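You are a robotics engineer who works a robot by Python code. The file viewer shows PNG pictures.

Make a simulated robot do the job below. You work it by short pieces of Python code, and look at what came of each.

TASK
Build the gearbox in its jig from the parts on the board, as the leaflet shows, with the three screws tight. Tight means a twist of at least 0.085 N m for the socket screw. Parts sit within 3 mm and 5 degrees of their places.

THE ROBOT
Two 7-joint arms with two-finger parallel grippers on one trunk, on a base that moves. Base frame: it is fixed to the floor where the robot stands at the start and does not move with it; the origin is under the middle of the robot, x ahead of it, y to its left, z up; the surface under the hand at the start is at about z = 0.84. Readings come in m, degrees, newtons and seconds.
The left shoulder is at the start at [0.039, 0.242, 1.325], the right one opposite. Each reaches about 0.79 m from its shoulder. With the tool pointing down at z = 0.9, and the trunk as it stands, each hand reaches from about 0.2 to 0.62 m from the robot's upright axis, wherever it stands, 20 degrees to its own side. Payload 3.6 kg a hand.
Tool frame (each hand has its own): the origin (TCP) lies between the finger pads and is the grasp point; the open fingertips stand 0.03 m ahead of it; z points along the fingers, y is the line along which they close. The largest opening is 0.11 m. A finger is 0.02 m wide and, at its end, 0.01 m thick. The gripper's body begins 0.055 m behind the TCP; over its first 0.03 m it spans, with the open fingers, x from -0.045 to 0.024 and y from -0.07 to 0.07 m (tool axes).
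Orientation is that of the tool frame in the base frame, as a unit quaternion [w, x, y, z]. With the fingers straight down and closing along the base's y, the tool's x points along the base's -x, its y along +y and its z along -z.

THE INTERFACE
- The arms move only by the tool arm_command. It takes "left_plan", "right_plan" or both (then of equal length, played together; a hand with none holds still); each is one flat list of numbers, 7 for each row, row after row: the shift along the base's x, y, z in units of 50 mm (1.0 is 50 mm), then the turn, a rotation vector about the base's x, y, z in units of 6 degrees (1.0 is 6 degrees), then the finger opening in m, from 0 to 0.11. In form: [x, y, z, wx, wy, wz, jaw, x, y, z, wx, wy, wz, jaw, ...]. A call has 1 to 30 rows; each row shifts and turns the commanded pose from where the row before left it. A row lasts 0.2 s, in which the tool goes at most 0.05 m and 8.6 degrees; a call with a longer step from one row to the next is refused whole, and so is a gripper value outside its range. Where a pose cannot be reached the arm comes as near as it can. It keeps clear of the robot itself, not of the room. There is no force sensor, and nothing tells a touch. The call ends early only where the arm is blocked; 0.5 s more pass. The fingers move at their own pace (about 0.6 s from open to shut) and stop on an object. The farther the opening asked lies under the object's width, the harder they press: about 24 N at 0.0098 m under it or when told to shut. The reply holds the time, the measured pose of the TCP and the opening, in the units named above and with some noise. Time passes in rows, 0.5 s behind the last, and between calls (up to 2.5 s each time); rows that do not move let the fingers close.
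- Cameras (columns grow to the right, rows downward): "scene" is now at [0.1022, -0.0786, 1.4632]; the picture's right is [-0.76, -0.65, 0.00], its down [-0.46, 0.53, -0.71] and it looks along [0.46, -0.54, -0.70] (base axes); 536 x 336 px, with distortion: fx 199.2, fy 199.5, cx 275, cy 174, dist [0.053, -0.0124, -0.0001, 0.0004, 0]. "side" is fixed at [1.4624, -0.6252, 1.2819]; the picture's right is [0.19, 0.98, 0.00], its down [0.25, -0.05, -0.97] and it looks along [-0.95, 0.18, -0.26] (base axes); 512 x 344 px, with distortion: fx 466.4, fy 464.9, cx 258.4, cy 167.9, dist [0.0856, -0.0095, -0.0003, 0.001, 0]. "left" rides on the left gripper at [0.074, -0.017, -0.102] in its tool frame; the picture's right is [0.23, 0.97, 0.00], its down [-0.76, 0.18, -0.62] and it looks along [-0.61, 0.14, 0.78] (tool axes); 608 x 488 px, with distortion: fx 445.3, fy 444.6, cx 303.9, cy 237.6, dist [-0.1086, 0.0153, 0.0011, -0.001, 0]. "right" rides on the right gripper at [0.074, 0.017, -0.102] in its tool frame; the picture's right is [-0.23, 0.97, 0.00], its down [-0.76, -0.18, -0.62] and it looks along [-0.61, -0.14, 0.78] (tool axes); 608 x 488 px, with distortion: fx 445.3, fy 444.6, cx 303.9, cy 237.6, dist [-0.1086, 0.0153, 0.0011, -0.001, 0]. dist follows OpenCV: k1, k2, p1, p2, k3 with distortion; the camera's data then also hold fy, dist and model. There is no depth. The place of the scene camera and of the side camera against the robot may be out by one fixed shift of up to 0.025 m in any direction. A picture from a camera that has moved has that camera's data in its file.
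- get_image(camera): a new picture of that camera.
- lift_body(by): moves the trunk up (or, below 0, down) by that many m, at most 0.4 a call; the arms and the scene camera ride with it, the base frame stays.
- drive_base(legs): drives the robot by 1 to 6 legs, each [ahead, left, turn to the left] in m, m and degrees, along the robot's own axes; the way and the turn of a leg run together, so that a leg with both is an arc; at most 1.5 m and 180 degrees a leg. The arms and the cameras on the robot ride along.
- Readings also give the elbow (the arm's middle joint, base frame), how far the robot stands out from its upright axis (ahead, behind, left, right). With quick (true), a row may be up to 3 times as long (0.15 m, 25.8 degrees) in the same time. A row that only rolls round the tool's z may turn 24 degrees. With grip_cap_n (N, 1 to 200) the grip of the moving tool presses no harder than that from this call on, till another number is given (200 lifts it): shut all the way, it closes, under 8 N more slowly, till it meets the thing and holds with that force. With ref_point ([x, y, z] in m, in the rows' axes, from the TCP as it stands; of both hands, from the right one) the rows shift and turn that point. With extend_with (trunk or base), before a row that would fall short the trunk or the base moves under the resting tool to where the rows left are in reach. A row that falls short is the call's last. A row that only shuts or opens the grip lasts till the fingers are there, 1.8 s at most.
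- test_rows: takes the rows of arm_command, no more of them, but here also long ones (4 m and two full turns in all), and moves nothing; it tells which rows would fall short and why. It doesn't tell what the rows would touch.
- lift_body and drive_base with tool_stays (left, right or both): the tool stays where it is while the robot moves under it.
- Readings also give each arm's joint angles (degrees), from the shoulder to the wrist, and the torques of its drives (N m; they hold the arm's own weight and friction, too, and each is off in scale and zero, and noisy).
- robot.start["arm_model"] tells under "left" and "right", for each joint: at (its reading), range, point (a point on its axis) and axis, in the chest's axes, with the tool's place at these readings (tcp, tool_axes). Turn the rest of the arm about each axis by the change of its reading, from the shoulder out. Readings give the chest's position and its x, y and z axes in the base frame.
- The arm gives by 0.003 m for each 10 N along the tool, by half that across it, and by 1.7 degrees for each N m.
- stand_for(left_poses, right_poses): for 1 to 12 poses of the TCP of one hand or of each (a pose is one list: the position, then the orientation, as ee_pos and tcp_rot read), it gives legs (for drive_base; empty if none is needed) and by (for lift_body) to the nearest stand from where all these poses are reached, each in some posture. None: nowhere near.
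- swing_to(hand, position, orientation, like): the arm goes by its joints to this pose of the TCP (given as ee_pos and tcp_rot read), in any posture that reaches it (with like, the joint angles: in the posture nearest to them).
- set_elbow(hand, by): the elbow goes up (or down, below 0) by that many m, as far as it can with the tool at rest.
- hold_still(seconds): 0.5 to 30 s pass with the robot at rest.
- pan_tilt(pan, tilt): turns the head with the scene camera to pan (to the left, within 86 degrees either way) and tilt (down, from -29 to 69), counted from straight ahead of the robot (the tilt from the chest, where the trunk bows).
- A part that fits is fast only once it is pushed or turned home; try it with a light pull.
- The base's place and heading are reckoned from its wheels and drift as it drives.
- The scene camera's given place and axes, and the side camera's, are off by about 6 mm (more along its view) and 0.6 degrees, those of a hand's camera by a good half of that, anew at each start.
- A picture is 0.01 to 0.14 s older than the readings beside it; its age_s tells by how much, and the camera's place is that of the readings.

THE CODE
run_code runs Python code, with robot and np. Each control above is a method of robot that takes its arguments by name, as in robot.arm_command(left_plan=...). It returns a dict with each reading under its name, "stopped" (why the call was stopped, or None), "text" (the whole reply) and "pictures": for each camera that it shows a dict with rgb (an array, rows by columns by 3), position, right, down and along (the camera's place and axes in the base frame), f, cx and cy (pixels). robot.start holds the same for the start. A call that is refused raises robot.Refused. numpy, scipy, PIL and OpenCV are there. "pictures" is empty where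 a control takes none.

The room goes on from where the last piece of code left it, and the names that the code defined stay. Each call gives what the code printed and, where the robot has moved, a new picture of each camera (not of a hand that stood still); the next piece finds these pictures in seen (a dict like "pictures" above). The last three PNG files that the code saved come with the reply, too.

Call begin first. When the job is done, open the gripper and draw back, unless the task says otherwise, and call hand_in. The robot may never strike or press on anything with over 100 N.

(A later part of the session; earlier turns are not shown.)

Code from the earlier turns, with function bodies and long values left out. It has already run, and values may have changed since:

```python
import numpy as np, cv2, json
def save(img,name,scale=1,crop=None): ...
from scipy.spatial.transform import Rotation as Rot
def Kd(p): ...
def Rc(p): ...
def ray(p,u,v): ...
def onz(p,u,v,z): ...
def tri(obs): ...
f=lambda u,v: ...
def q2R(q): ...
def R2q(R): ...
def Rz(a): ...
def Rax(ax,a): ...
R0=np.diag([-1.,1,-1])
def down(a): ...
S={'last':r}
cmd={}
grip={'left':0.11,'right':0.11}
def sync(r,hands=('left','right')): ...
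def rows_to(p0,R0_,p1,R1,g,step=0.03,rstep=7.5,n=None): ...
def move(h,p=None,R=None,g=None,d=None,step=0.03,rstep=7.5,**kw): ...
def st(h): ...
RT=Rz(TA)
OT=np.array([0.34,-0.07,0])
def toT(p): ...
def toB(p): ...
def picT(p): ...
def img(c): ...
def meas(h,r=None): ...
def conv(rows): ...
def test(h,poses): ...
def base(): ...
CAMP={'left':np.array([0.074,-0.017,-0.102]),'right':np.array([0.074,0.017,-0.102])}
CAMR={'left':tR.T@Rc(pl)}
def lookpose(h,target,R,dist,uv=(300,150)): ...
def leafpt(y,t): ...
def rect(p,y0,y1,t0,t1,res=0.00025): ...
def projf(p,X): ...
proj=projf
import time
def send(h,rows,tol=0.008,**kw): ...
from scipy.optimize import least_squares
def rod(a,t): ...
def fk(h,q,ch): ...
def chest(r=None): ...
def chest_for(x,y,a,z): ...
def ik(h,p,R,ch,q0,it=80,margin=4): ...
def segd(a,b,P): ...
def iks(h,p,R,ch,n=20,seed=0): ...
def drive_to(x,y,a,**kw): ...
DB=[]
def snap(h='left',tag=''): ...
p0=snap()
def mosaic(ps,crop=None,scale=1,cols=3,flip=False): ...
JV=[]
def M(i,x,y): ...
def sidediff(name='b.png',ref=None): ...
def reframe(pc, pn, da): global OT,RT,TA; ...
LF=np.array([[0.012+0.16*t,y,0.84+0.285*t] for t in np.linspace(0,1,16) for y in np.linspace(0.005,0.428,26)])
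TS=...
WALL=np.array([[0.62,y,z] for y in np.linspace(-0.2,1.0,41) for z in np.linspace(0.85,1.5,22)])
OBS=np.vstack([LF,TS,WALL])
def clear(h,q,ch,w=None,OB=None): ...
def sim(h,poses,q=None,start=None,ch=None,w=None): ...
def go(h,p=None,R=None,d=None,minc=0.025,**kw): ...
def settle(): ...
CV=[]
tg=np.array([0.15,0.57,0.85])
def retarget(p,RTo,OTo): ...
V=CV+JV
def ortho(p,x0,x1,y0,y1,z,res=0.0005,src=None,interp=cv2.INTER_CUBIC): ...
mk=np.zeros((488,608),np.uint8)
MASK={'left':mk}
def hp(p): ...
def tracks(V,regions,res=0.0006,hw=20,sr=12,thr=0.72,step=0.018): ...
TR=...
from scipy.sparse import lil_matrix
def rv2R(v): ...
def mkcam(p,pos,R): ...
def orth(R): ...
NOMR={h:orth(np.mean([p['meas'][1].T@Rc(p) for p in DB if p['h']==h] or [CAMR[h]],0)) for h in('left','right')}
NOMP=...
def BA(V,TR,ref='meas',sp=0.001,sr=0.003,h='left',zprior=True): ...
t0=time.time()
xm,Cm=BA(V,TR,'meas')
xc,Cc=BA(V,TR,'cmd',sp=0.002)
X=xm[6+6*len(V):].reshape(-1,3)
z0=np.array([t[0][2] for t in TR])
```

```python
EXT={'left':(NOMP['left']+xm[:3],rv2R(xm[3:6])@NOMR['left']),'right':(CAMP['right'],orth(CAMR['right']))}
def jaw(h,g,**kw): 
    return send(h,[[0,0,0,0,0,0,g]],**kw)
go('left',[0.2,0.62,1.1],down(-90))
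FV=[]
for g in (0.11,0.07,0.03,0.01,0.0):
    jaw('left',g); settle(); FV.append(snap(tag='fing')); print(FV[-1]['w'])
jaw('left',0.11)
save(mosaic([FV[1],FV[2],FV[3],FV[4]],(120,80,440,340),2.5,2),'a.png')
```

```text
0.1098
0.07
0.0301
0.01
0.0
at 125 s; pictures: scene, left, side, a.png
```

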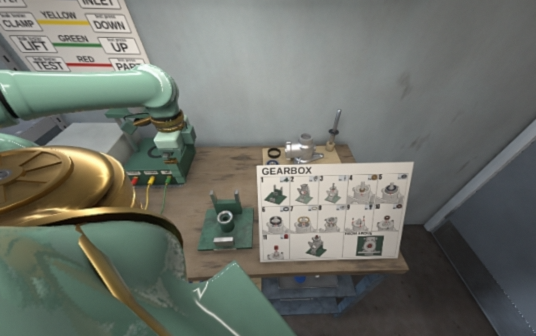

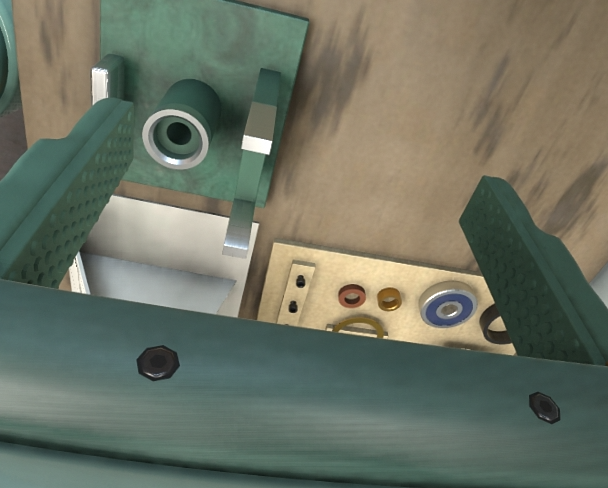

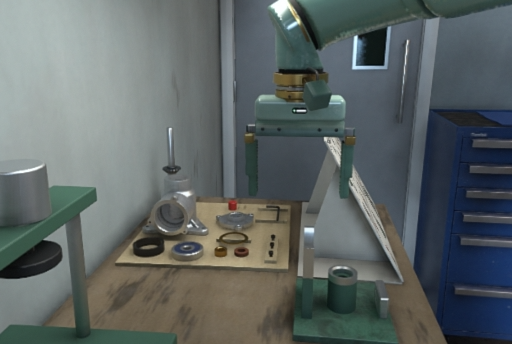

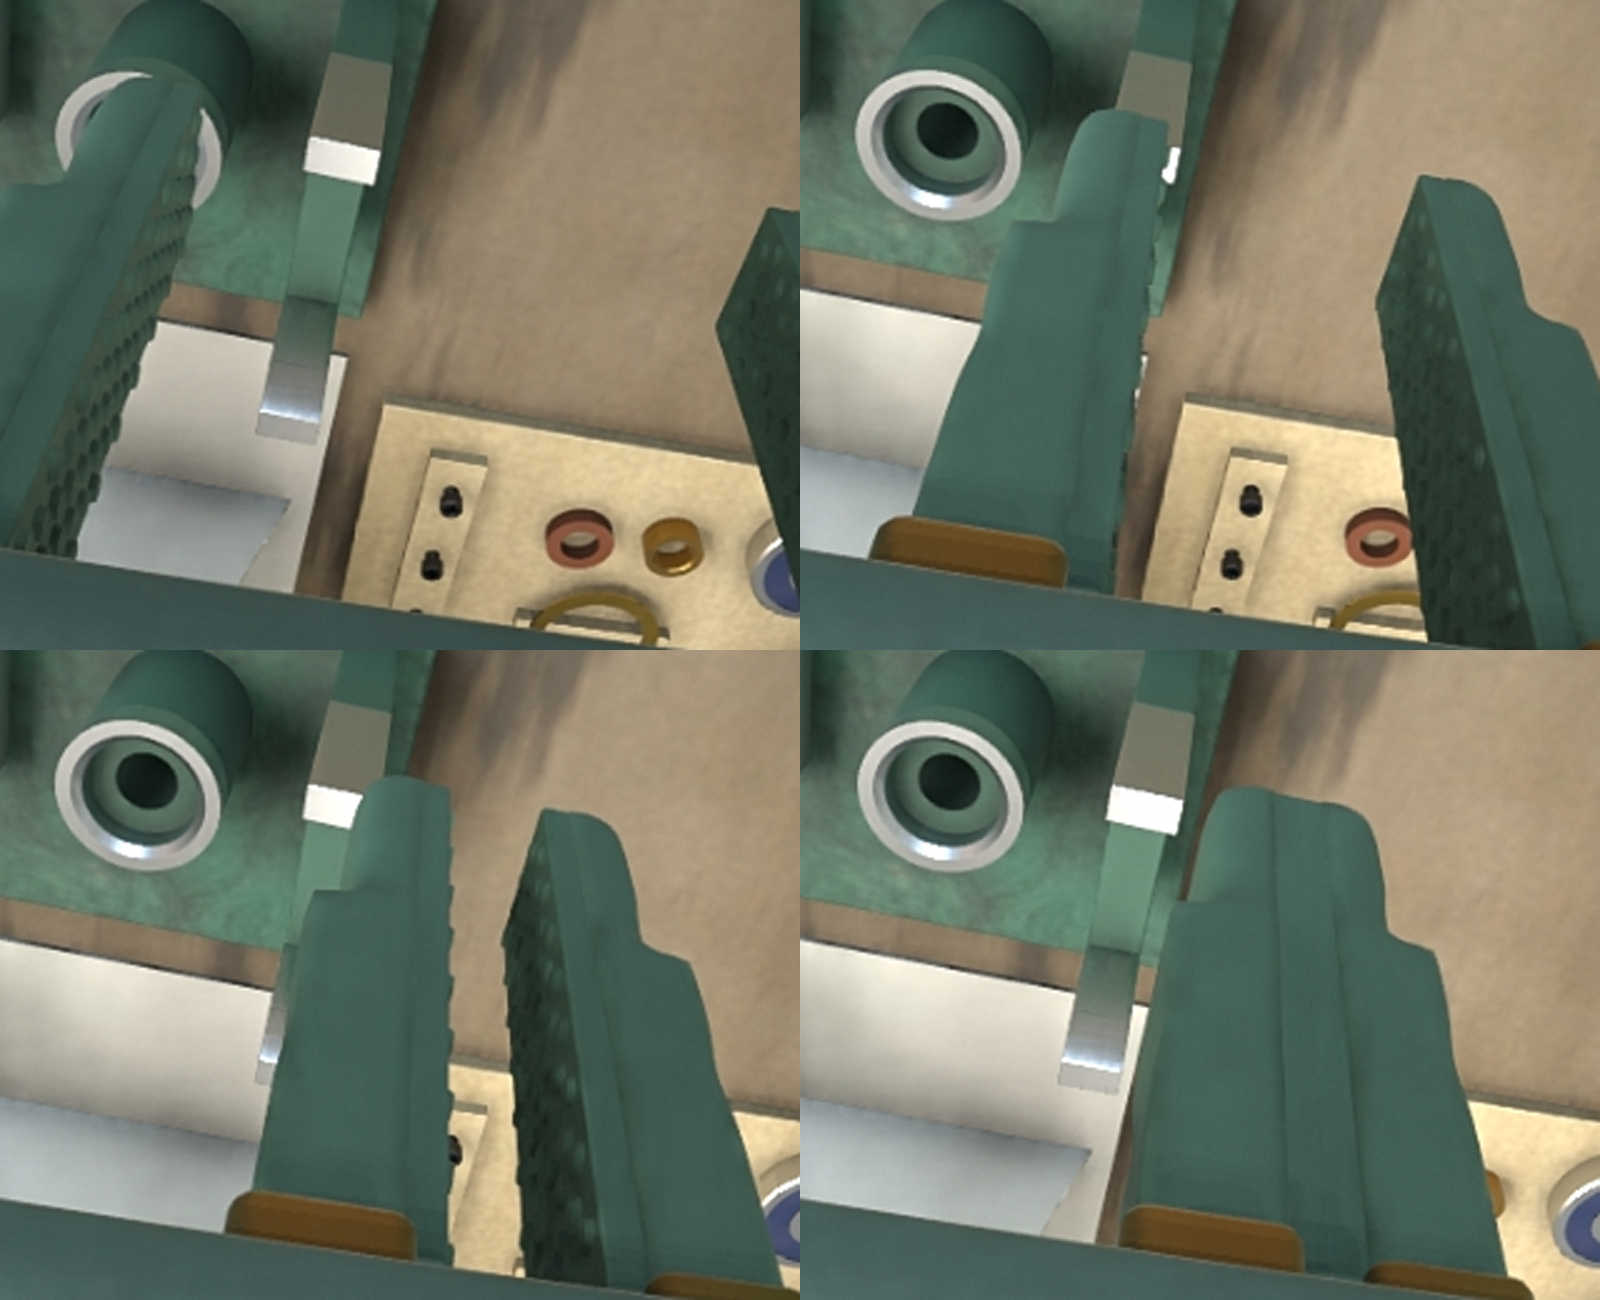

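```python
def toolcam(p,ext=None):
    e=ext or EXT[p['h']]; return mkcam(p,e[0],e[1])
def M2(x,y): return (120+(x+.5)/2.5-.5,80+(y+.5)/2.5-.5)
near=[(-0.055,133,102),(0.055,484.5,176),(0.035,*M2(767,208)),(-0.035,*M2(201,90)),(-0.015,*M2(367,122)),(0.015,*M2(621,176)),(-0.005,*M2(449,140)),(0.005,*M2(542,160))]
far=[(-0.055,133.5,159),(0.055,459,222),(0.035,*M2(716,327)),(0.015,*M2(576,303)),(0.005,*M2(503,290))]
for ext in (EXT['left'],(NOMP['left'],NOMR['left']),(NOMP['left']+xc[:3],rv2R(xc[3:6])@NOMR['left'])):
    c=toolcam(FV[0],ext)
    for L in(near,far):
        print(*tri([(mkcam(c,c['position']-[0,y,0],Rc(c)),u,v) for y,u,v in L]))
save(mosaic([FV[0]['rgb'][85:175,90:180],FV[0]['rgb'][160:250,430:520]],None,8,2),'a.png')
```

```text
[ 0.0117 -0.001   0.0239] [array([-1.8, -0.2]), array([-0.3,  0.4]), array([0.7, 0.4]), array([ 0.5, -0.4]), array([2.2, 0.5]), array([-1.9, -0.3]), array([2.6, 0.3]), array([-2. , -0.8])]
[-0.0078 -0.0003  0.0249] [array([0.4, 0.3]), array([0.5, 0.3]), array([0.1, 1. ]), array([-0.4, -0.6]), array([-0.5, -1.1])]
[0.0173 0.0005 0.0189] [array([-1.5, -0.7]), array([-0.3,  1. ]), array([0.6, 0.8]), array([ 0.5, -0.8]), array([2.1, 0.4]), array([-2. , -0.2]), array([2.5, 0.2]), array([-2.2, -0.8])]
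[-0.0021  0.0012  0.0199] [array([ 0.7, -0.4]), array([0.5, 0.8]), array([0. , 1.3]), array([-0.5, -0.5]), array([-0.6, -1.2])]
[ 0.0132 -0.0006  0.0217] [array([-1.7, -0. ]), array([-0.2,  0.3]), array([0.7, 0.3]), array([ 0.4, -0.4]), array([2.1, 0.6]), array([-1.9, -0.4]), array([2.5, 0.3]), array([-2.1, -0.8])]
[-0.0063  0.0001  0.0226] [array([0.5, 0.4]), array([0.6, 0.3]), array([0.1, 1. ]), array([-0.5, -0.6]), array([-0.6, -1.1])]
at 125 s; pictures: a.png
```

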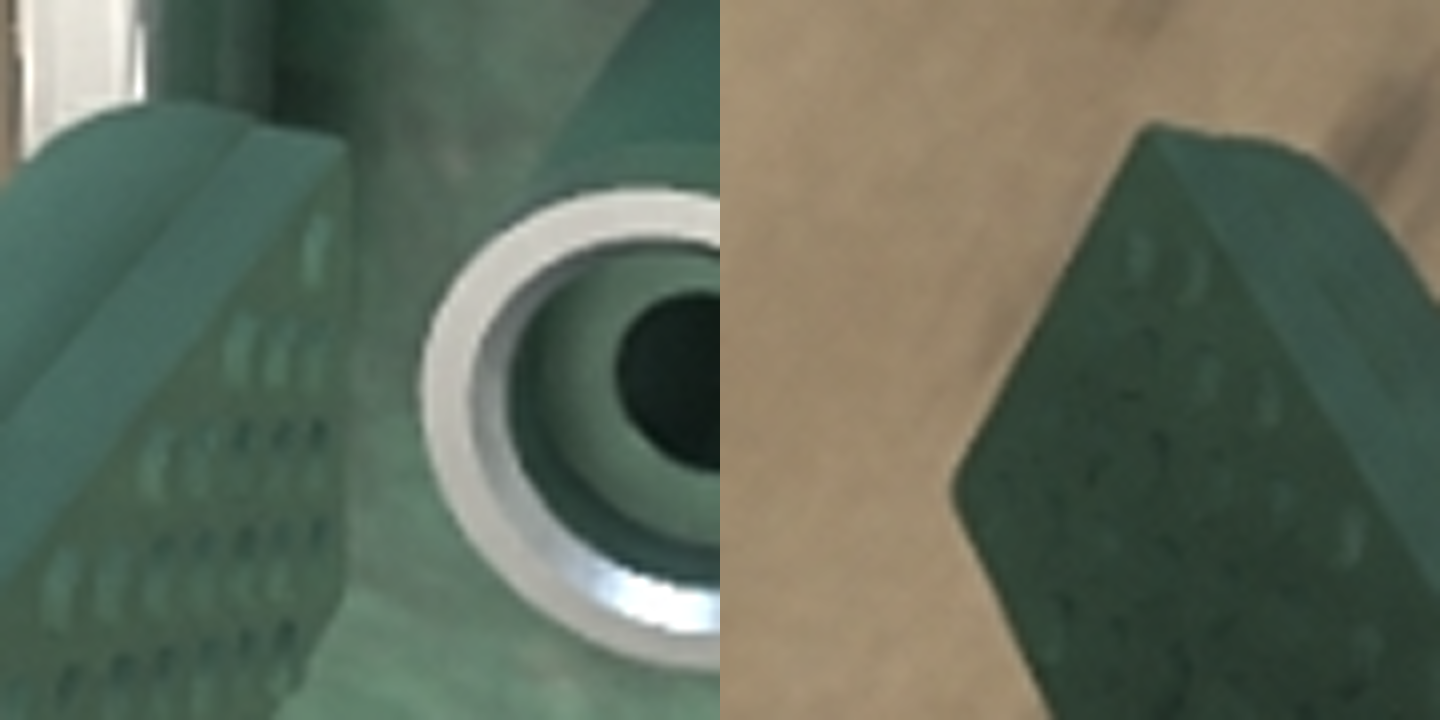

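```python
near[0]=(-0.055,90+346/8-.5,85+141/8-.5); near[1]=(0.055,430+(1150-720)/8-.5,160+121/8-.5)
far[0]=(-0.055,90+346/8-.5,85+603/8-.5); far[1]=(0.055,430+(949-720)/8-.5,160+487/8-.5)
def fitf(ext,near=near,far=far,p=FV[0]):
    c=toolcam(p,ext)
    def f(x):
        return np.concatenate([proj(c,[xx,x[3]+y+np.sign(y)*x[4],zz])[0]-[u,v] for L,xx,zz in((near,x[0],x[2]),(far,x[1],x[5])) for y,u,v in L])
    s_=least_squares(f,[0.01,-0.01,0.03,0,0,0.03]); print('xn,xf,zn,y0,gap,zf',s_.x*1000,np.abs(s_.fun).max()); return s_.x
fitf(EXT['left']); fitf((NOMP['left'],NOMR['left']))
```

```text
xn,xf,zn,y0,gap,zf [10.1813 -9.1883 27.2446 -0.5478  0.9501 27.1318] 1.5288600457712391
xn,xf,zn,y0,gap,zf [15.8103 -3.5259 22.2383  0.9914  0.963  22.2082] 2.042579891092231
at 125 s; pictures: none, as the robot has not moved
```

```python
from scipy.ndimage import map_coordinates
EXT['left']=(EXT['left'][0]+[-0.0005,0.0004,0.001],EXT['left'][1]); TIPZ=0.0282
def cam(p):
    # best camera pose: calibrated mount on the measured TCP, averaged with the picture's own (independently noisy) pose
    h=p['h']; tp,tR=p['meas']; R2=orth(Rc(p)@NOMR[h].T); R_=orth(tR+R2); p2=p['position']-R_@NOMP[h]; t=0.6*tp+0.4*p2
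    q=mkcam(p,t+R_@EXT[h][0],R_@EXT[h][1]); q['tool']=(t,R_); return q
def snapc(h='left',tag=''): return cam(snap(h,tag))
def basis(n):
    n=np.array(n,float)/np.linalg.norm(n); a=np.cross([0,1,0] if abs(n[1])<0.9 else [0,0,-1],n); a/=np.linalg.norm(a); return a,np.cross(n,a),n
def circ(c,r,n=(0,0,1),th=None):
    th=np.linspace(0,2*np.pi,72,endpoint=False) if th is None else th; a,b,_=basis(n)
    return np.array(c)+r*(np.cos(th)[:,None]*a+np.sin(th)[:,None]*b)
def edges(p,uv,nrm,sr=4,pol=0,ch=None,thr=3):
    im=p['rgb'].astype(np.float32); s_=np.arange(-sr-1,sr+1.01,0.25); tg_=np.stack([-nrm[:,1],nrm[:,0]],1)
    pr=0
    for o in(-0.7,0,0.7):
        Q=uv[:,None,:]+s_[None,:,None]*nrm[:,None,:]+o*tg_[:,None,:]
        pr=pr+np.stack([map_coordinates(im[...,k],[Q[...,1],Q[...,0]],order=1,mode='nearest') for k in range(3)],-1)/3
    g=(pr[:,6:]-pr[:,:-6]); sm=s_[3:-3]
    gg=g@np.array(ch if ch is not None else [1/3]*3)*pol if pol else np.linalg.norm(g,axis=2)/1.73
    gg=cv2.GaussianBlur(gg.astype(np.float32),(7,1),1.5)
    i=np.clip(gg.argmax(1),1,gg.shape[1]-2); k=np.arange(len(uv)); a,b,c=gg[k,i-1],gg[k,i],gg[k,i+1]
    off=sm[i]+0.25*np.clip(0.5*(a-c)/np.minimum(a-2*b+c,-1e-6),-1,1)
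    ok=(b>thr)&(i>1)&(i<gg.shape[1]-2)&(uv[:,0]>2)&(uv[:,0]<im.shape[1]-3)&(uv[:,1]>2)&(uv[:,1]<im.shape[0]-3)
    return uv+off[:,None]*nrm,ok
def fitcirc(ps,c,r,n=(0,0,1),free='xyzr',srs=(5,3,2),pol=0,ch=None,arc=None,usemask=True,thr=3,quiet=False):
    # arc: function(p,P3)->bool of the points to use
    x0=np.r_[c,r,0,0]; idx=['xyzrab'.index(k) for k in free]; a,b,n=basis(n); x=x0.copy()
    def geo(p,x):
        P3=circ(x[:3],x[3],n+x[4]*a+x[5]*b); return P3,proj(p,P3)
    for sr in srs:
        E=[]
        for p in ps:
            P3,uv=geo(p,x); t=np.roll(uv,-1,0)-np.roll(uv,1,0); nr=np.stack([t[:,1],-t[:,0]],1); nr/=np.linalg.norm(nr,axis=1)[:,None]
            nr*=np.sign(((uv-uv.mean(0))*nr).sum(1))[:,None]
            e,ok=edges(p,uv,nr,sr,pol,ch,thr)
            if usemask and p.get('w',0)>0.1 and p.get('h') in MASK: ok&=MASK[p['h']][np.clip(uv[:,1].astype(int),0,487),np.clip(uv[:,0].astype(int),0,607)]>0
            if arc is not None: ok&=arc(p,P3)
            E.append((e,nr,ok))
        def f(y):
            xx=x.copy(); xx[idx]=y
            return np.concatenate([((geo(p,xx)[1]-e)*nr).sum(1)[ok] for p,(e,nr,ok) in zip(ps,E)])
        s_=least_squares(f,x[idx],loss='cauchy',f_scale=0.5,x_scale=0.001); x[idx]=s_.x
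    nn=n+x[4]*a+x[5]*b; nn/=np.linalg.norm(nn)
    if not quiet: print('c',np.round(x[:3]*1000,2),'r %.2f'%(x[3]*1000),'n',nn if 'a' in free else '','med %.2f inl %d/%d'%(np.median(np.abs(s_.fun)),(np.abs(s_.fun)<0.8).sum(),len(s_.fun)))
    return x[:3].copy(),x[3],nn
def draw(p,curves=(),pts=(),ctr=None,half=60,scale=5,box=None):
    if box is None:
        u,v=np.round(proj(p,ctr)[0]).astype(int); box=(u-half,v-half,u+half,v+half)
    Mx=np.array([[scale,0,(0.5-box[0])*scale-0.5],[0,scale,(0.5-box[1])*scale-0.5]],float)
    a=cv2.warpAffine(p['rgb'],Mx,(int((box[2]-box[0])*scale),int((box[3]-box[1])*scale)),flags=cv2.INTER_CUBIC)
    cols=[(255,0,0),(0,255,0),(0,128,255),(255,0,255),(255,255,0),(0,255,255)]
    for i,C in enumerate(curves):
        for q in proj(p,C)@Mx[:,:2].T+Mx[:,2]:
            if np.abs(q).max()<1e4: cv2.circle(a,(int(q[0]*16),int(q[1]*16)),16,cols[i%6],-1,cv2.LINE_AA,4)
    for i,X in enumerate(pts):
        q=proj(p,X)[0]@Mx[:,:2].T+Mx[:,2]; cv2.drawMarker(a,(int(round(q[0])),int(round(q[1]))),cols[i%6],cv2.MARKER_CROSS,11,1)
    return a
def line(a,b,n=12): return np.linspace(a,b,n)
C=[mkcam(c,c['position']+(p['meas'][1]@[-0.0005,0.0004,0.001]),Rc(c)) for c,p in zip(Cm,V)]
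c1,r1,_=fitcirc(C,[0.13,0.54,0.908],0.0245,srs=(8,4,2),pol=-1)
c2,r2,_=fitcirc(C,c1,0.0195,pol=1,srs=(3,2,2))
c3,r3,_=fitcirc([C[i] for i in(1,2,3,7,8,9,12,13,14)],c1-[0,0,0.012],0.009,pol=1)
c4,r4,_=fitcirc([C[i] for i in(1,2,3,7,8,9,12,13,14)],c1-[0,0,0.003],0.017,pol=1,srs=(2,2))
save(mosaic([draw(C[i],[circ(c1,r1),circ(c2,r2),circ(c3,r3),circ(c4,r4)],ctr=c1,half=52) for i in(0,1,6,8,11,13)]),'a.png')
```

```text
c [129.52 534.42 915.85] r 23.14 n  med 0.24 inl 1010/1048
c [129.51 534.41 915.88] r 18.73 n  med 0.23 inl 926/967
c [129.51 534.36 905.23] r 8.88 n  med 0.22 inl 612/648
c [129.6  534.45 912.74] r 16.48 n  med 0.35 inl 422/495
at 125 s; pictures: a.png
```

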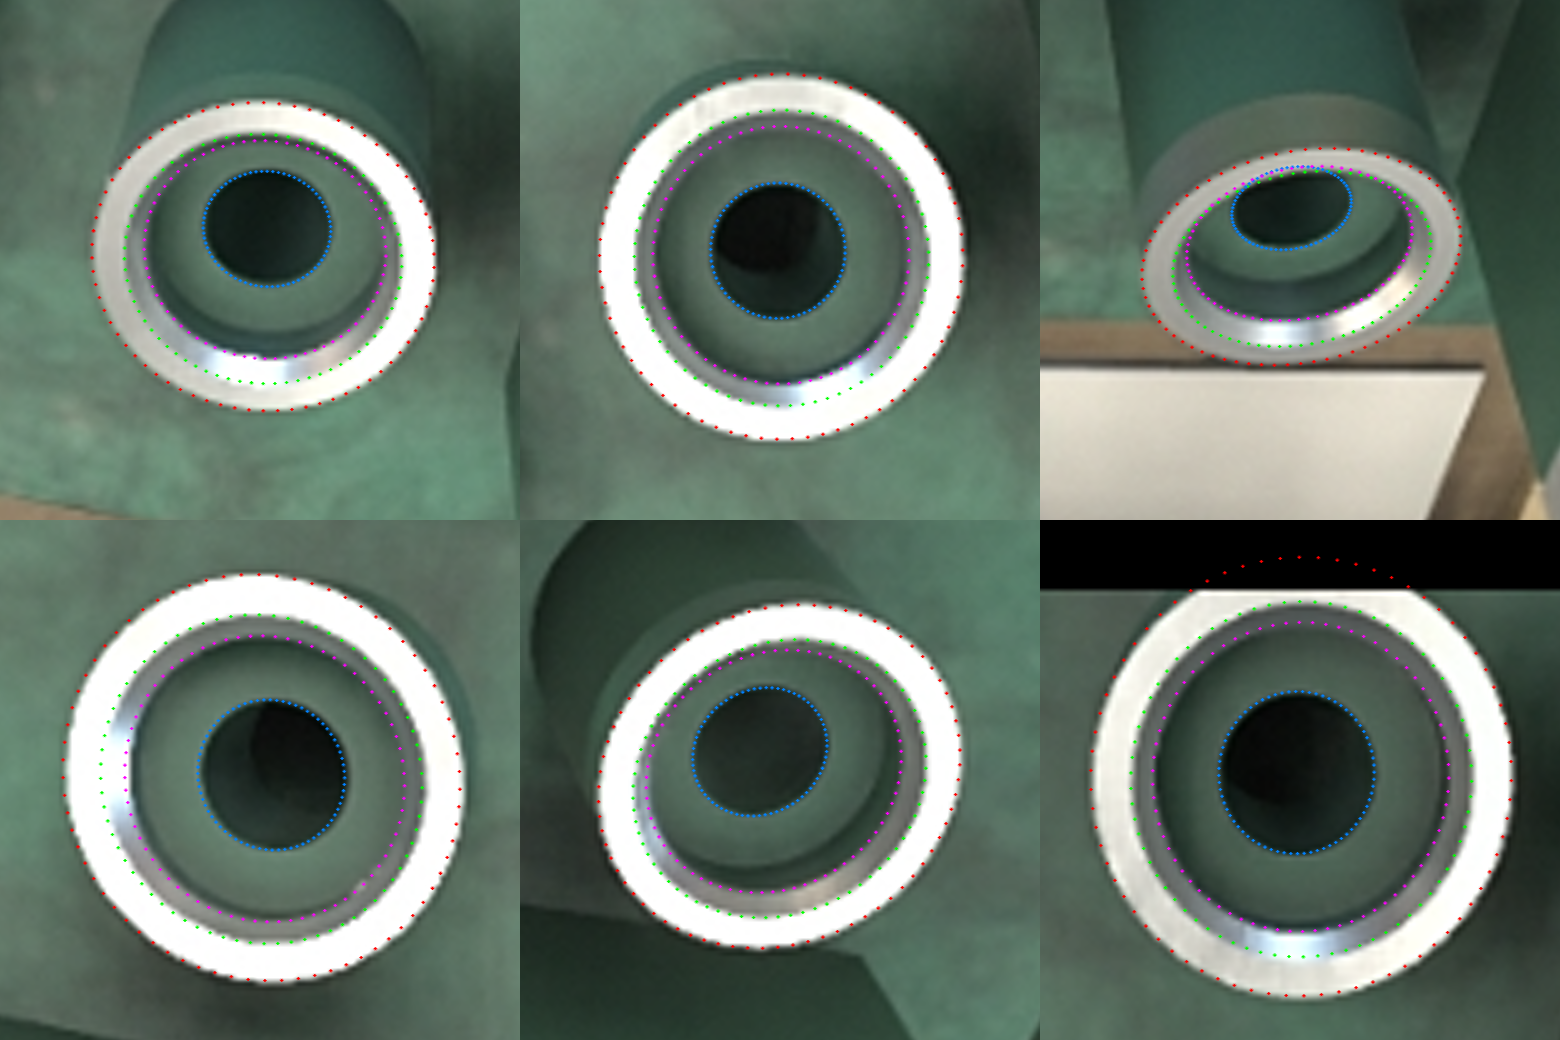

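```python
def orthog(p,x0,x1,y0,y1,z,res=0.0002,grid=0.01):
    a=ortho(p,x0,x1,y0,y1,z,res).copy()
    for x in np.arange(np.ceil(x0/grid)*grid,x1,grid):
        i=int(round((x1-x)/res)); cv2.line(a,(0,i),(8,i),(255,0,0),1); cv2.putText(a,'%d'%round(x*1000),(10,i+4),0,0.35,(255,255,0),1)
        for y in np.arange(np.ceil(y0/grid)*grid,y1,grid): cv2.circle(a,(int(round((y1-y)/res)),i),1,(255,0,0),-1)
    for y in np.arange(np.ceil(y0/grid)*grid,y1,grid):
        j=int(round((y1-y)/res)); cv2.line(a,(j,0),(j,8),(255,0,0),1); cv2.putText(a,'%d'%round(y*1000),(j-10,20),0,0.35,(255,255,0),1)
    return a
def zscan(ps,x0,x1,y0,y1,zs,res=0.0005):
    out=[]
    for z in zs:
        O=np.array([cv2.cvtColor(ortho(p,x0,x1,y0,y1,z,res),cv2.COLOR_RGB2GRAY).astype(float)>190 for p in ps]); out.append(O.all(0).sum())
    return dict(zip(np.round(zs,4).tolist(),np.array(out).tolist()))
print(zscan([C[i] for i in(0,1,3,4,7,8,10)],0.16,0.21,0.555,0.59,np.arange(0.97,0.99,0.002)))
print(zscan([C[i] for i in(0,1,2,4,7,10)],0.04,0.09,0.49,0.58,np.arange(0.884,0.904,0.002)))
save(np.vstack([np.hstack([orthog(C[i],0.16,0.21,0.47,0.60,0.98) for i in(1,7)]),np.hstack([orthog(C[i],0.16,0.21,0.47,0.60,0.98) for i in(11,8)]),np.hstack([orthog(C[i],0.04,0.09,0.47,0.60,0.895) for i in(1,7)])]),'a.png',1.2)
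```

```text
{0.97: 245, 0.972: 377, 0.974: 460, 0.976: 300, 0.978: 180, 0.98: 92, 0.982: 22, 0.984: 0, 0.986: 0, 0.988: 0, 0.99: 0}
{0.884: 90, 0.886: 114, 0.888: 110, 0.89: 49, 0.892: 10, 0.894: 5, 0.896: 2, 0.898: 5, 0.9: 4, 0.902: 0, 0.904: 0}
at 125 s; pictures: a.png
```

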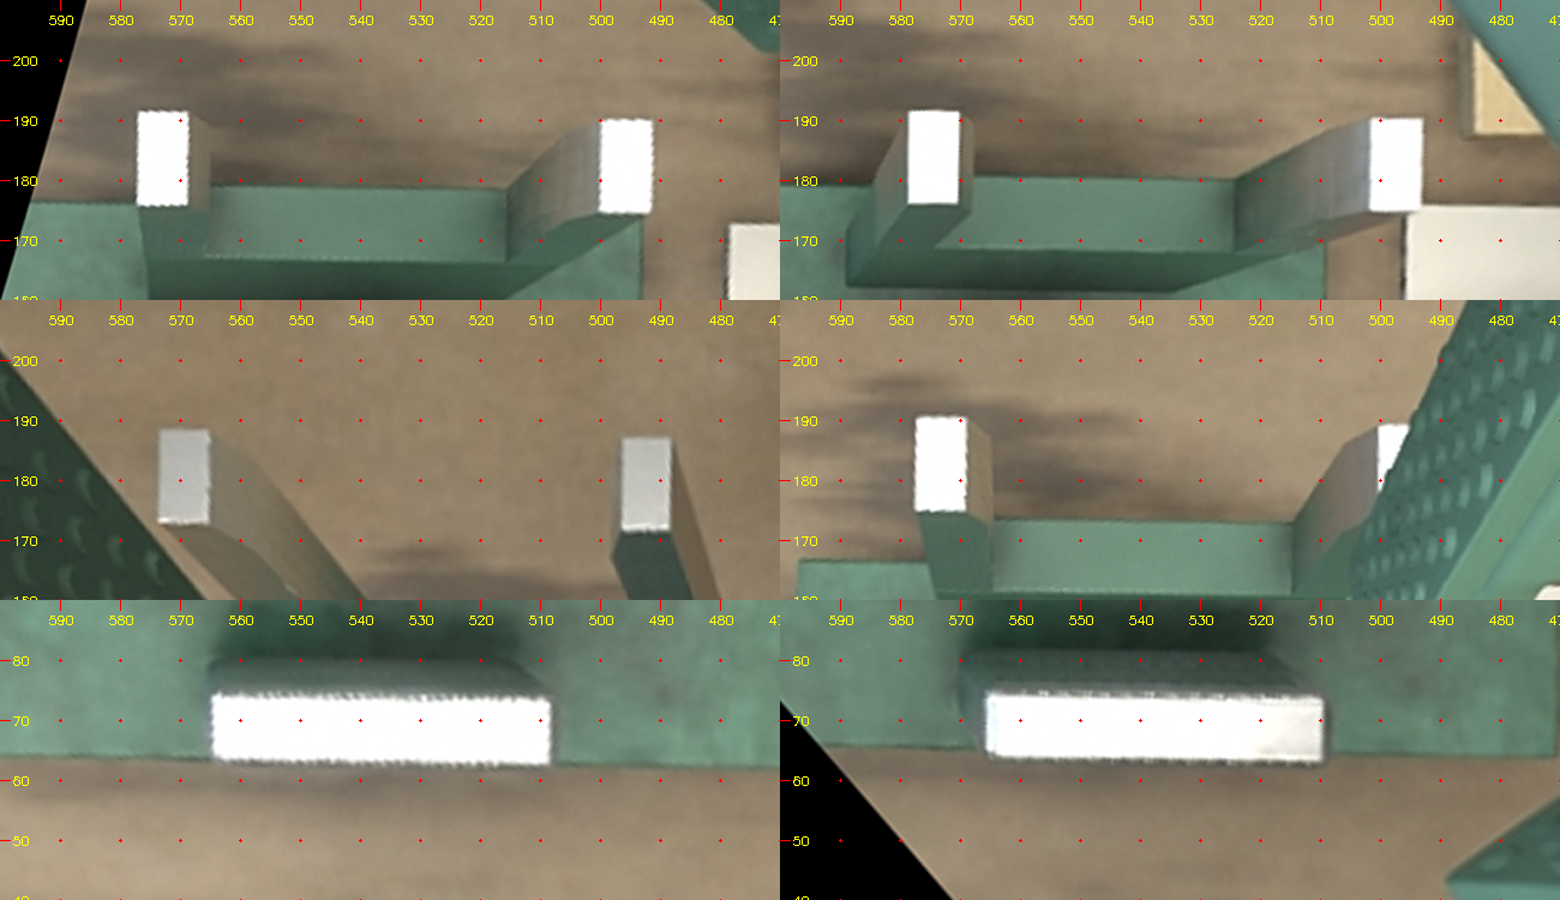

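```python
H0=np.array([0.49,0.26,0.91])
st('left'); print(chest()[0])
cand=[]
for yaw,pit,dist in [(-90,-35,0.30),(-60,-25,0.32),(-30,-15,0.34),(0,-10,0.33),(-45,0,0.36),(-110,-20,0.3)]:
    R=Rz(yaw)@Rax([0,1,0],pit)@R0; pp=lookpose('left',H0,R,dist,(300,140)); cand.append((pp,R))
    via=(np.array([0.3,0.56,1.15]),down(-70))
    print(yaw,pit,pp,sim('left',[via,(pp,R)]),test('left',[via,(pp,R)]))
```

```text
left p [0.2031 0.6206 1.0999] err mm [ 3.1  0.6 -0.1] rot [ 0.2   0.25 -0.03] w 0.11 J [84.9, 114.8, -93.1, 118.1, 117.0, -95.4, -9.0] t 125.4
[-0.3403  0.4083  1.3321]
-90 -35 [0.4792 0.4011 1.0155] (False, np.float64(0.093), array([ 71.,  55., -89.,  25., 159., -74., -66.])) left hand would fall short: row 5 (row 5: the arm is stretched; short by 0.056 m and 8.0 degrees; the last pose is in reach with the trunk moved by -0.2 m; with extend_with the robot looks for a place from which the rows are in reach)
-60 -25 [0.411  0.3715 1.0511] (True, np.float64(0.102), array([ 74.,  66., -83.,  64., 112., -62.,   0.])) every row is in reach
-30 -15 [0.3767 0.3087 1.0877] (True, np.float64(0.085), array([ 82.,  56., -83.,  68., 102., -86.,  57.])) every row is in reach
0 -10 [0.3893 0.2464 1.0896] (True, np.float64(0.088), array([ 86.,  34., -84.,  34., 106., -95.,  79.])) every row is in reach
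-45 0 [0.4213 0.3056 1.1313] (False, np.float64(0.097), array([  87.,   34.,  -65.,   21.,  103., -112.,   25.])) left hand would fall short: row 5 (row 5: the arm is stretched; short by 0.025 m and 2.0 degrees; the last pose is in reach with the trunk moved by -0.2 m; with extend_with the robot looks for a place from which the rows are in reach)
-110 -20 [0.5171 0.3661 1.0485] (False, np.float64(0.095), array([  69.,   41.,  -10.,   24.,   73., -104.,  -63.])) left hand would fall short: row 4, 5 (row 4: the arm is stretched; short by 0.012 m and 2.0 degrees; no clear posture reaches the last pose from here; it does with the base 0.141 m ahead and 0.141 to the left; with extend_with the robot looks for a place from which the rows are in reach)
at 125 s; pictures: scene, side
```

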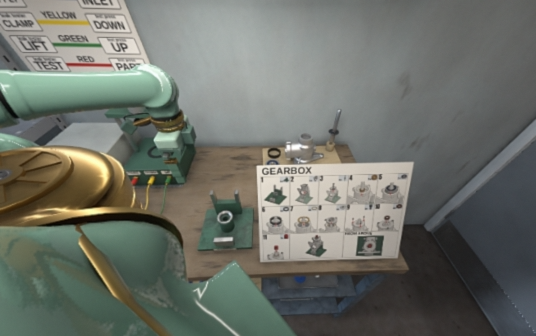

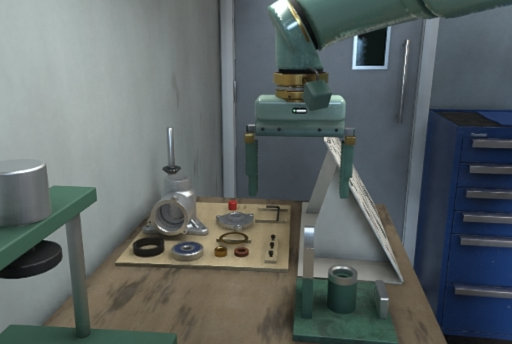

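```python
go('left',*via)
HV=[]
for i in (1,2,3):
    go('left',*cand[i]); settle(); HV.append(snapc(tag='house')); st('left')
save(mosaic(HV,(80,0,500,320),2,2),'a.png')
```

```text
left p [0.4138 0.3716 1.0511] err mm [2.7 0.1 0. ] rot [ 0.31  0.25 -0.24] w 0.11 J [74.2, 65.7, -82.8, 62.4, 112.7, -63.3, -1.0] t 129.8
left p [0.3796 0.3085 1.0885] err mm [ 2.8 -0.2  0.8] rot [-0.27 -0.08  0.14] w 0.11 J [85.7, 56.2, -89.8, 66.6, 104.9, -83.0, 55.0] t 131.7
left p [0.3916 0.2454 1.0892] err mm [ 2.3 -1.  -0.4] rot [-0.2  -0.23 -0.01] w 0.11 J [87.4, 33.4, -90.6, 33.0, 110.5, -92.5, 77.3] t 133.8
at 134 s; pictures: scene, left, side, a.png
```

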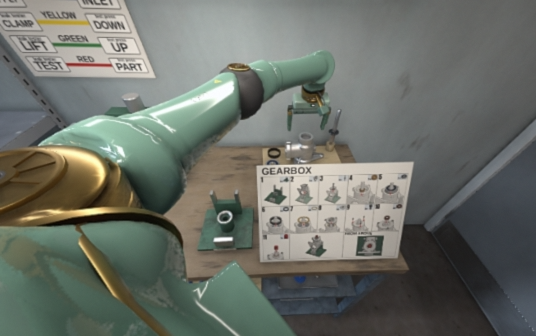

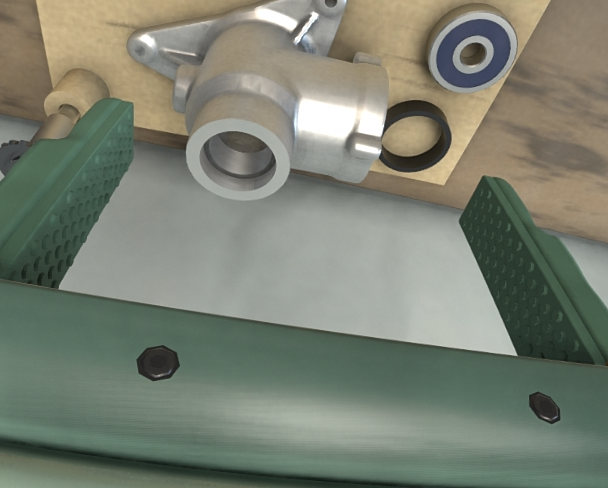

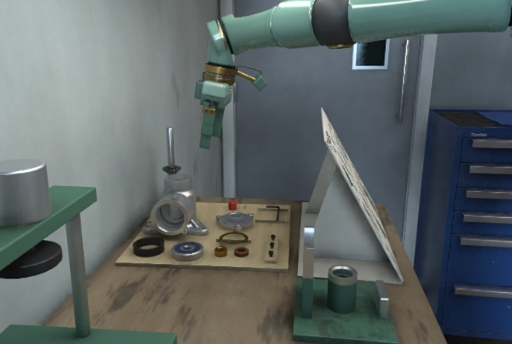

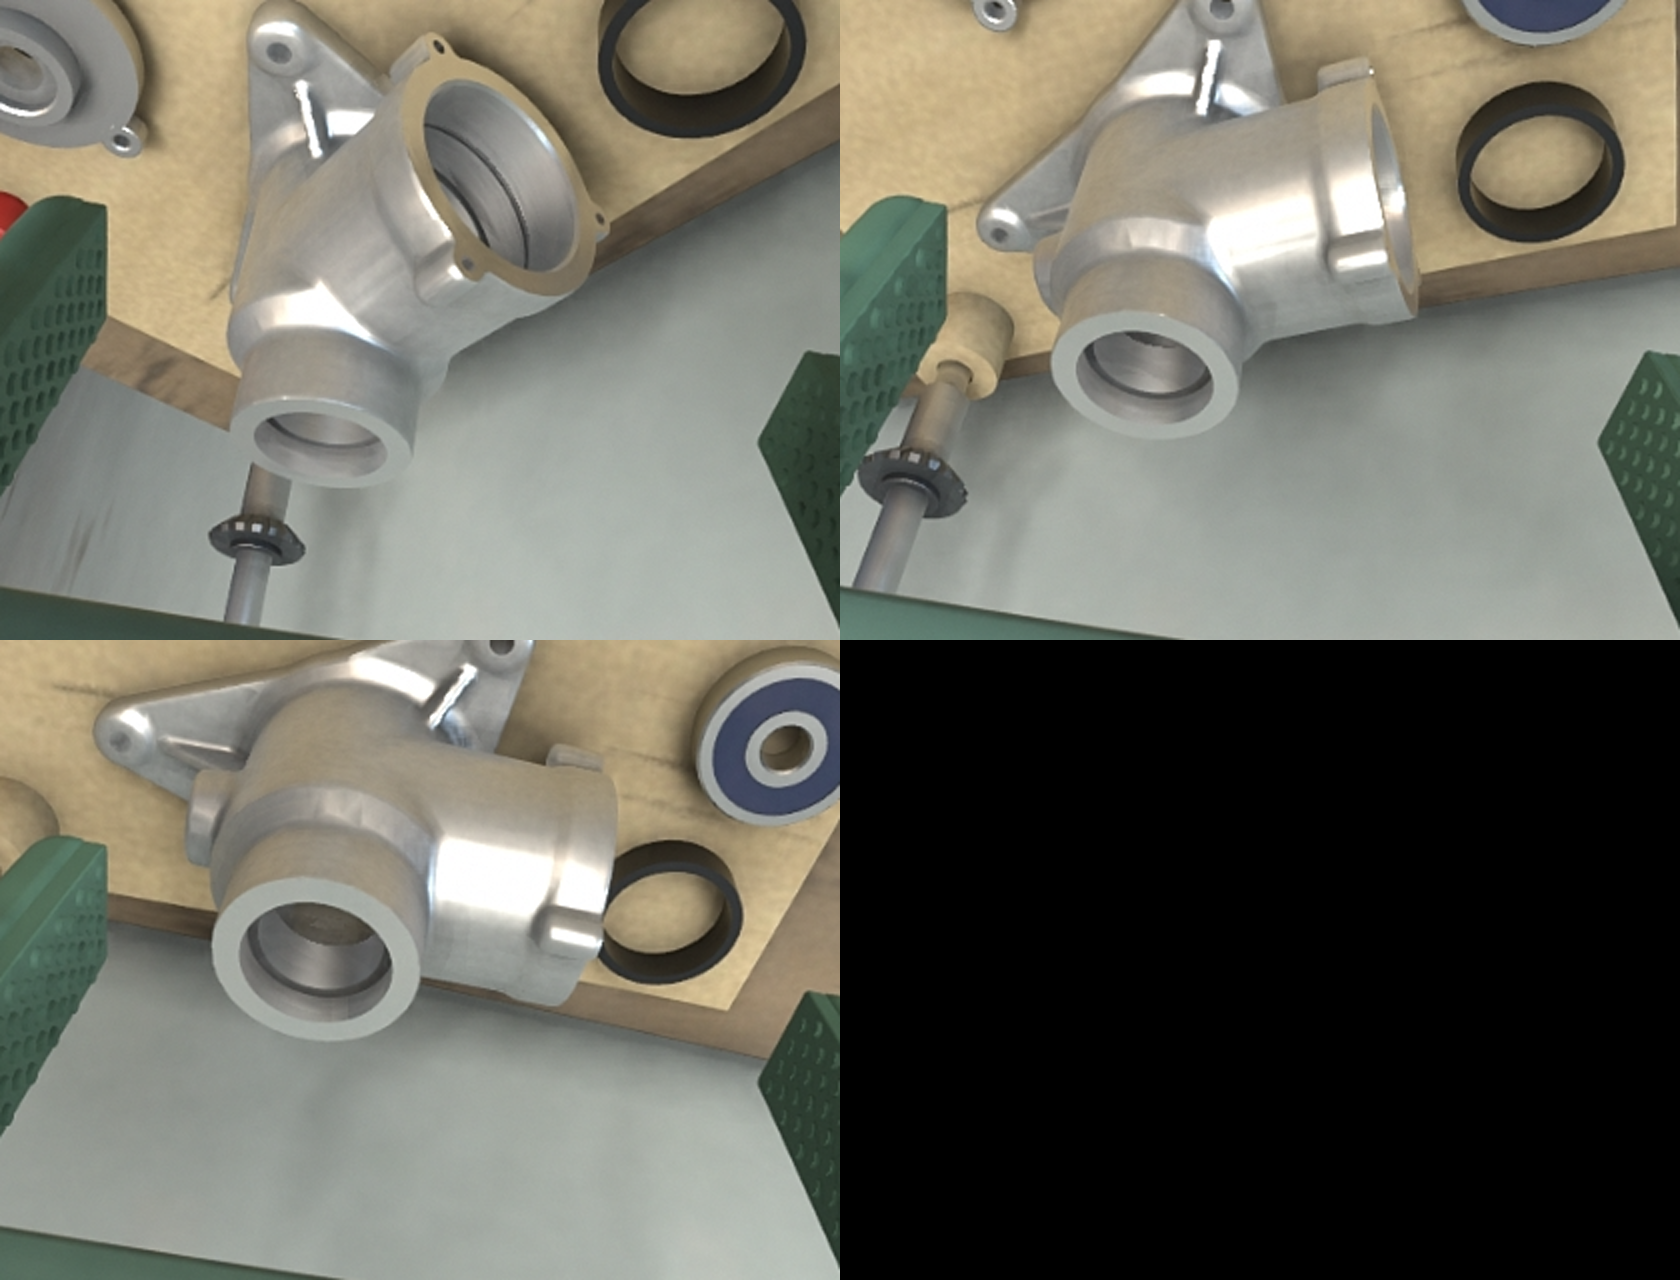

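```python
BV=[]
for tgt,yaw,pit,dist,uv in [([0.36,0.16,0.86],-10,5,0.36,(300,140)),([0.36,0.30,0.86],-20,15,0.34,(300,140)),([0.38,0.33,0.86],-70,5,0.32,(300,140)),([0.33,0.33,0.86],-110,5,0.30,(300,140)),([0.48,0.31,0.90],-75,-40,0.30,(300,120))]:
    R=Rz(yaw)@Rax([0,1,0],pit)@R0; pp=lookpose('left',tgt,R,dist,uv)
    try: go('left',pp,R)
    except RuntimeError as e:
        if str(e)!='plan': raise
        continue
    settle(); BV.append(snapc(tag='board')); st('left')
save(mosaic(BV,(0,0,608,340),1.3,2),'a.png')
```

```text
NOT GOING [0.2968 0.1546 1.0875] False 0.066 [  87.   10.  -83.    6.  120. -107.   68.] left hand would fall short: row 2 (row 2: the arm is stretched; short by 0.043 m and 6.0 degrees; the last pose is in reach with the trunk moved by -0.05 m; with extend_with the robot looks for a place from which the rows are in reach)
NOT GOING [0.3389 0.2923 1.0751] False 0.106 [  85.   26.  -84.   11.  131. -121.   55.] left hand would fall short: row 2 (row 2: the arm is stretched; short by 0.008 m and 4.0 degrees; the last pose is in reach with the trunk moved by -0.05 m; with extend_with the robot looks for a place from which the rows are in reach)
left p [0.3546 0.3693 1.0507] err mm [ 2.7 -0.9  0.5] rot [-0.21  0.48 -0.13] w 0.11 J [80.9, 55.0, -87.8, 58.2, 118.9, -102.3, 13.9] t 136.6
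left p [0.336  0.3727 1.0318] err mm [2.4 1.1 0.3] rot [0.14 0.16 0.17] w 0.11 J [75.5, 58.8, -83.7, 69.0, 111.0, -98.6, -20.0] t 138.7
left p [0.4382 0.4478 1.0076] err mm [3.6 0.2 3.4] rot [ 0.13  0.   -0.1 ] w 0.11 J [51.7, 65.5, -61.0, 41.9, 143.0, -62.2, -56.0] t 141.5
at 141 s; pictures: scene, left, side, a.png
```

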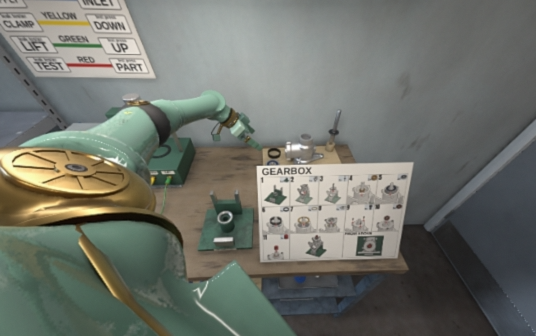

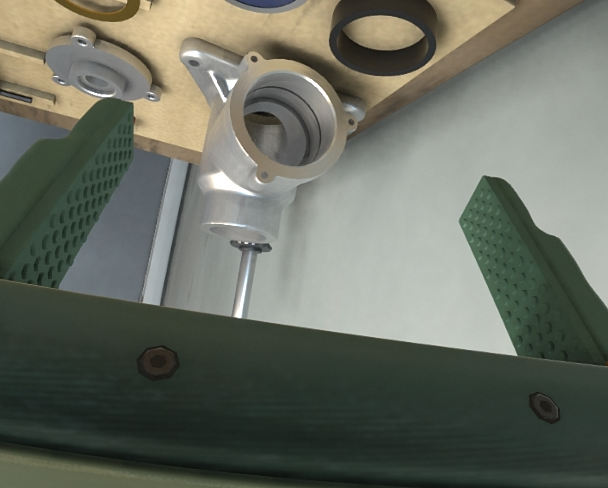

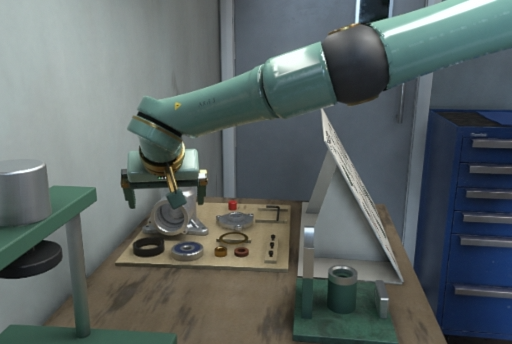

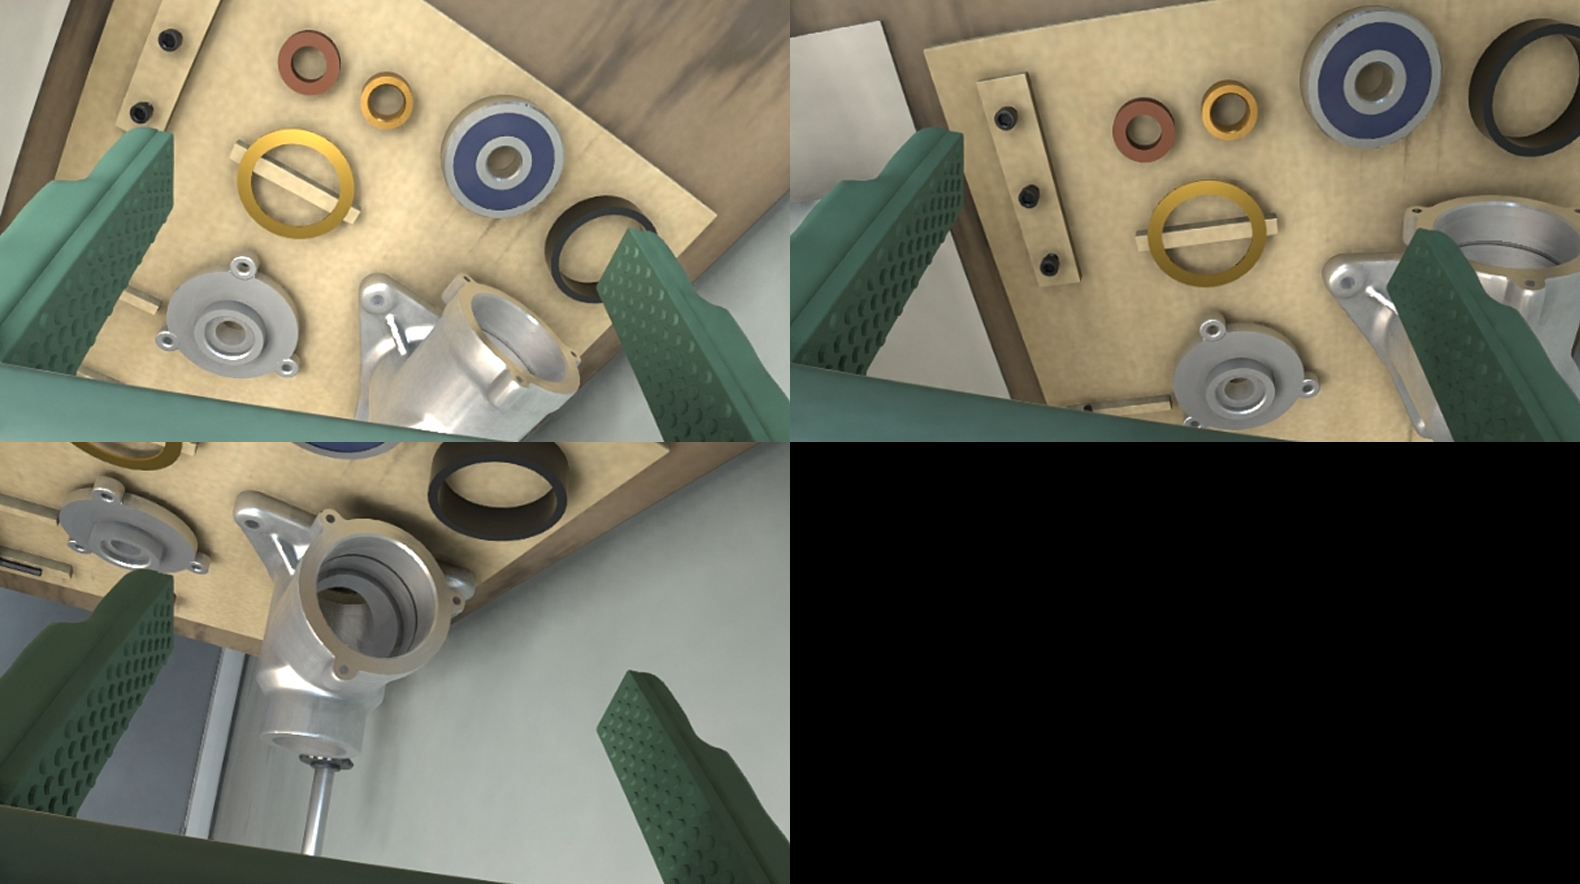

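```python
def H_(i,x,y): return (HV[i],80+((x%840)+.5)/2-.5,((y%640)+.5)/2-.5)
def B_(i,x,y): return (BV[i],((x%790)+.5)/1.3-.5,((y%442)+.5)/1.3-.5)
g={}
for k,v in dict(neck=[H_(0,321,442),H_(1,1147,374),H_(2,316,959)],
 e1=[H_(0,438,46),B_(0,467,279),B_(1,1416,210),B_(2,329,517)],e2=[H_(0,599,217),B_(0,574,354),B_(2,456,601)],e3=[H_(0,468,264),B_(0,521,379),B_(1,1529,283),B_(2,343,669)],
 f1=[H_(0,277,52),H_(1,1219,8),H_(2,502,645),B_(0,378,298),B_(1,1347,284),B_(2,252,523)],f2=[H_(1,998,233),H_(2,120,741)],
 bear=[H_(2,786,748),B_(0,503,161),B_(1,1374,82)],seal=[B_(0,308,63),B_(1,1143,132)],sleeve=[B_(0,386,103),B_(1,1230,112)],shim=[B_(0,295,184),B_(1,1207,233)],
 cover=[B_(0,230,335),B_(1,1239,394),B_(2,126,551)],ring=[H_(0,702,45),H_(1,1540,174),H_(2,668,924),B_(2,497,499)],gear=[H_(0,255,545),H_(1,910,490)],stand=[H_(1,955,375),(HV[2],68,112)],
 s3=[B_(0,169,41),B_(1,1005,119)],s2=[B_(0,140,114),B_(1,1028,198)]).items():
    g[k],e=tri(v); print(k,np.round(g[k]*1000,1),np.abs(e).max())
nh=np.cross(g['e2']-g['e1'],g['e3']-g['e1']); nh/=np.linalg.norm(nh); nh*=np.sign(nh[1]); oc=(g['e1']+g['e2']+g['e3'])/3; print(oc,nh,[np.linalg.norm(g[k]-oc) for k in('e1','e2','e3')])
cn,rn,_=fitcirc(HV,g['neck'],0.029); cn2,rn2,_=fitcirc(HV,cn,0.021,pol=1)
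co,ro,no=fitcirc([HV[0],BV[0],BV[2]],oc,0.0335,nh,free='xyzrab',srs=(3,2,2)); co2,ro2,_=fitcirc([HV[0],BV[0],BV[2]],co,0.027,no,free='r',srs=(3,2,2))
save(mosaic([draw(p,[circ(cn,rn),circ(cn2,rn2),circ(co,ro,no),circ(co2,ro2,no)],ctr=[0.49,0.28,0.92],half=130,scale=3) for p in HV[:2]+[HV[2],BV[2]]],cols=2),'a.png')
```

```text
neck [479.4 218.8 966.8] 1.1
e1 [445.7 304.1 873.5] 0.9
e2 [519.7 305.4 893.8] 0.6
e3 [465.9 304.7 948.1] 1.0
f1 [414.5 258.2 863. ] 2.0
f2 [480.3 130.2 862.7] 0.6
bear [424.6 367.1 862.1] 0.6
seal [315.2 354.5 858. ] 0.0
sleeve [358.  357.6 853.5] 0.4
shim [340.4 290.1 844.9] 0.0
cover [349.6 193.8 871.9] 1.0
ring [507.6 355.9 864. ] 3.8
gear [534.5  77.8 951.9] 1.0
stand [534.9  77.7 883.4] 1.4
s3 [ 309.5  408.2 1072.8] 89.1
s2 [ 306.   392.4 1059.3] 70.5
[0.4771 0.3047 0.9051] [-0.0168  0.9999 -0.0025] [np.float64(0.044550339350427744), np.float64(0.044089874293046165), np.float64(0.04437998457985447)]
c [479.63 218.67 968.91] r 30.63 n  med 0.19 inl 192/206
c [479.59 218.68 969.08] r 22.48 n  med 0.16 inl 201/202
c [477.57 304.01 904.34] r 32.70 n [-0.0186  0.9998  0.0099] med 0.22 inl 151/174
c [477.57 304.01 904.34] r 29.63 n  med 0.54 inl 68/92
at 141 s; pictures: a.png
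```

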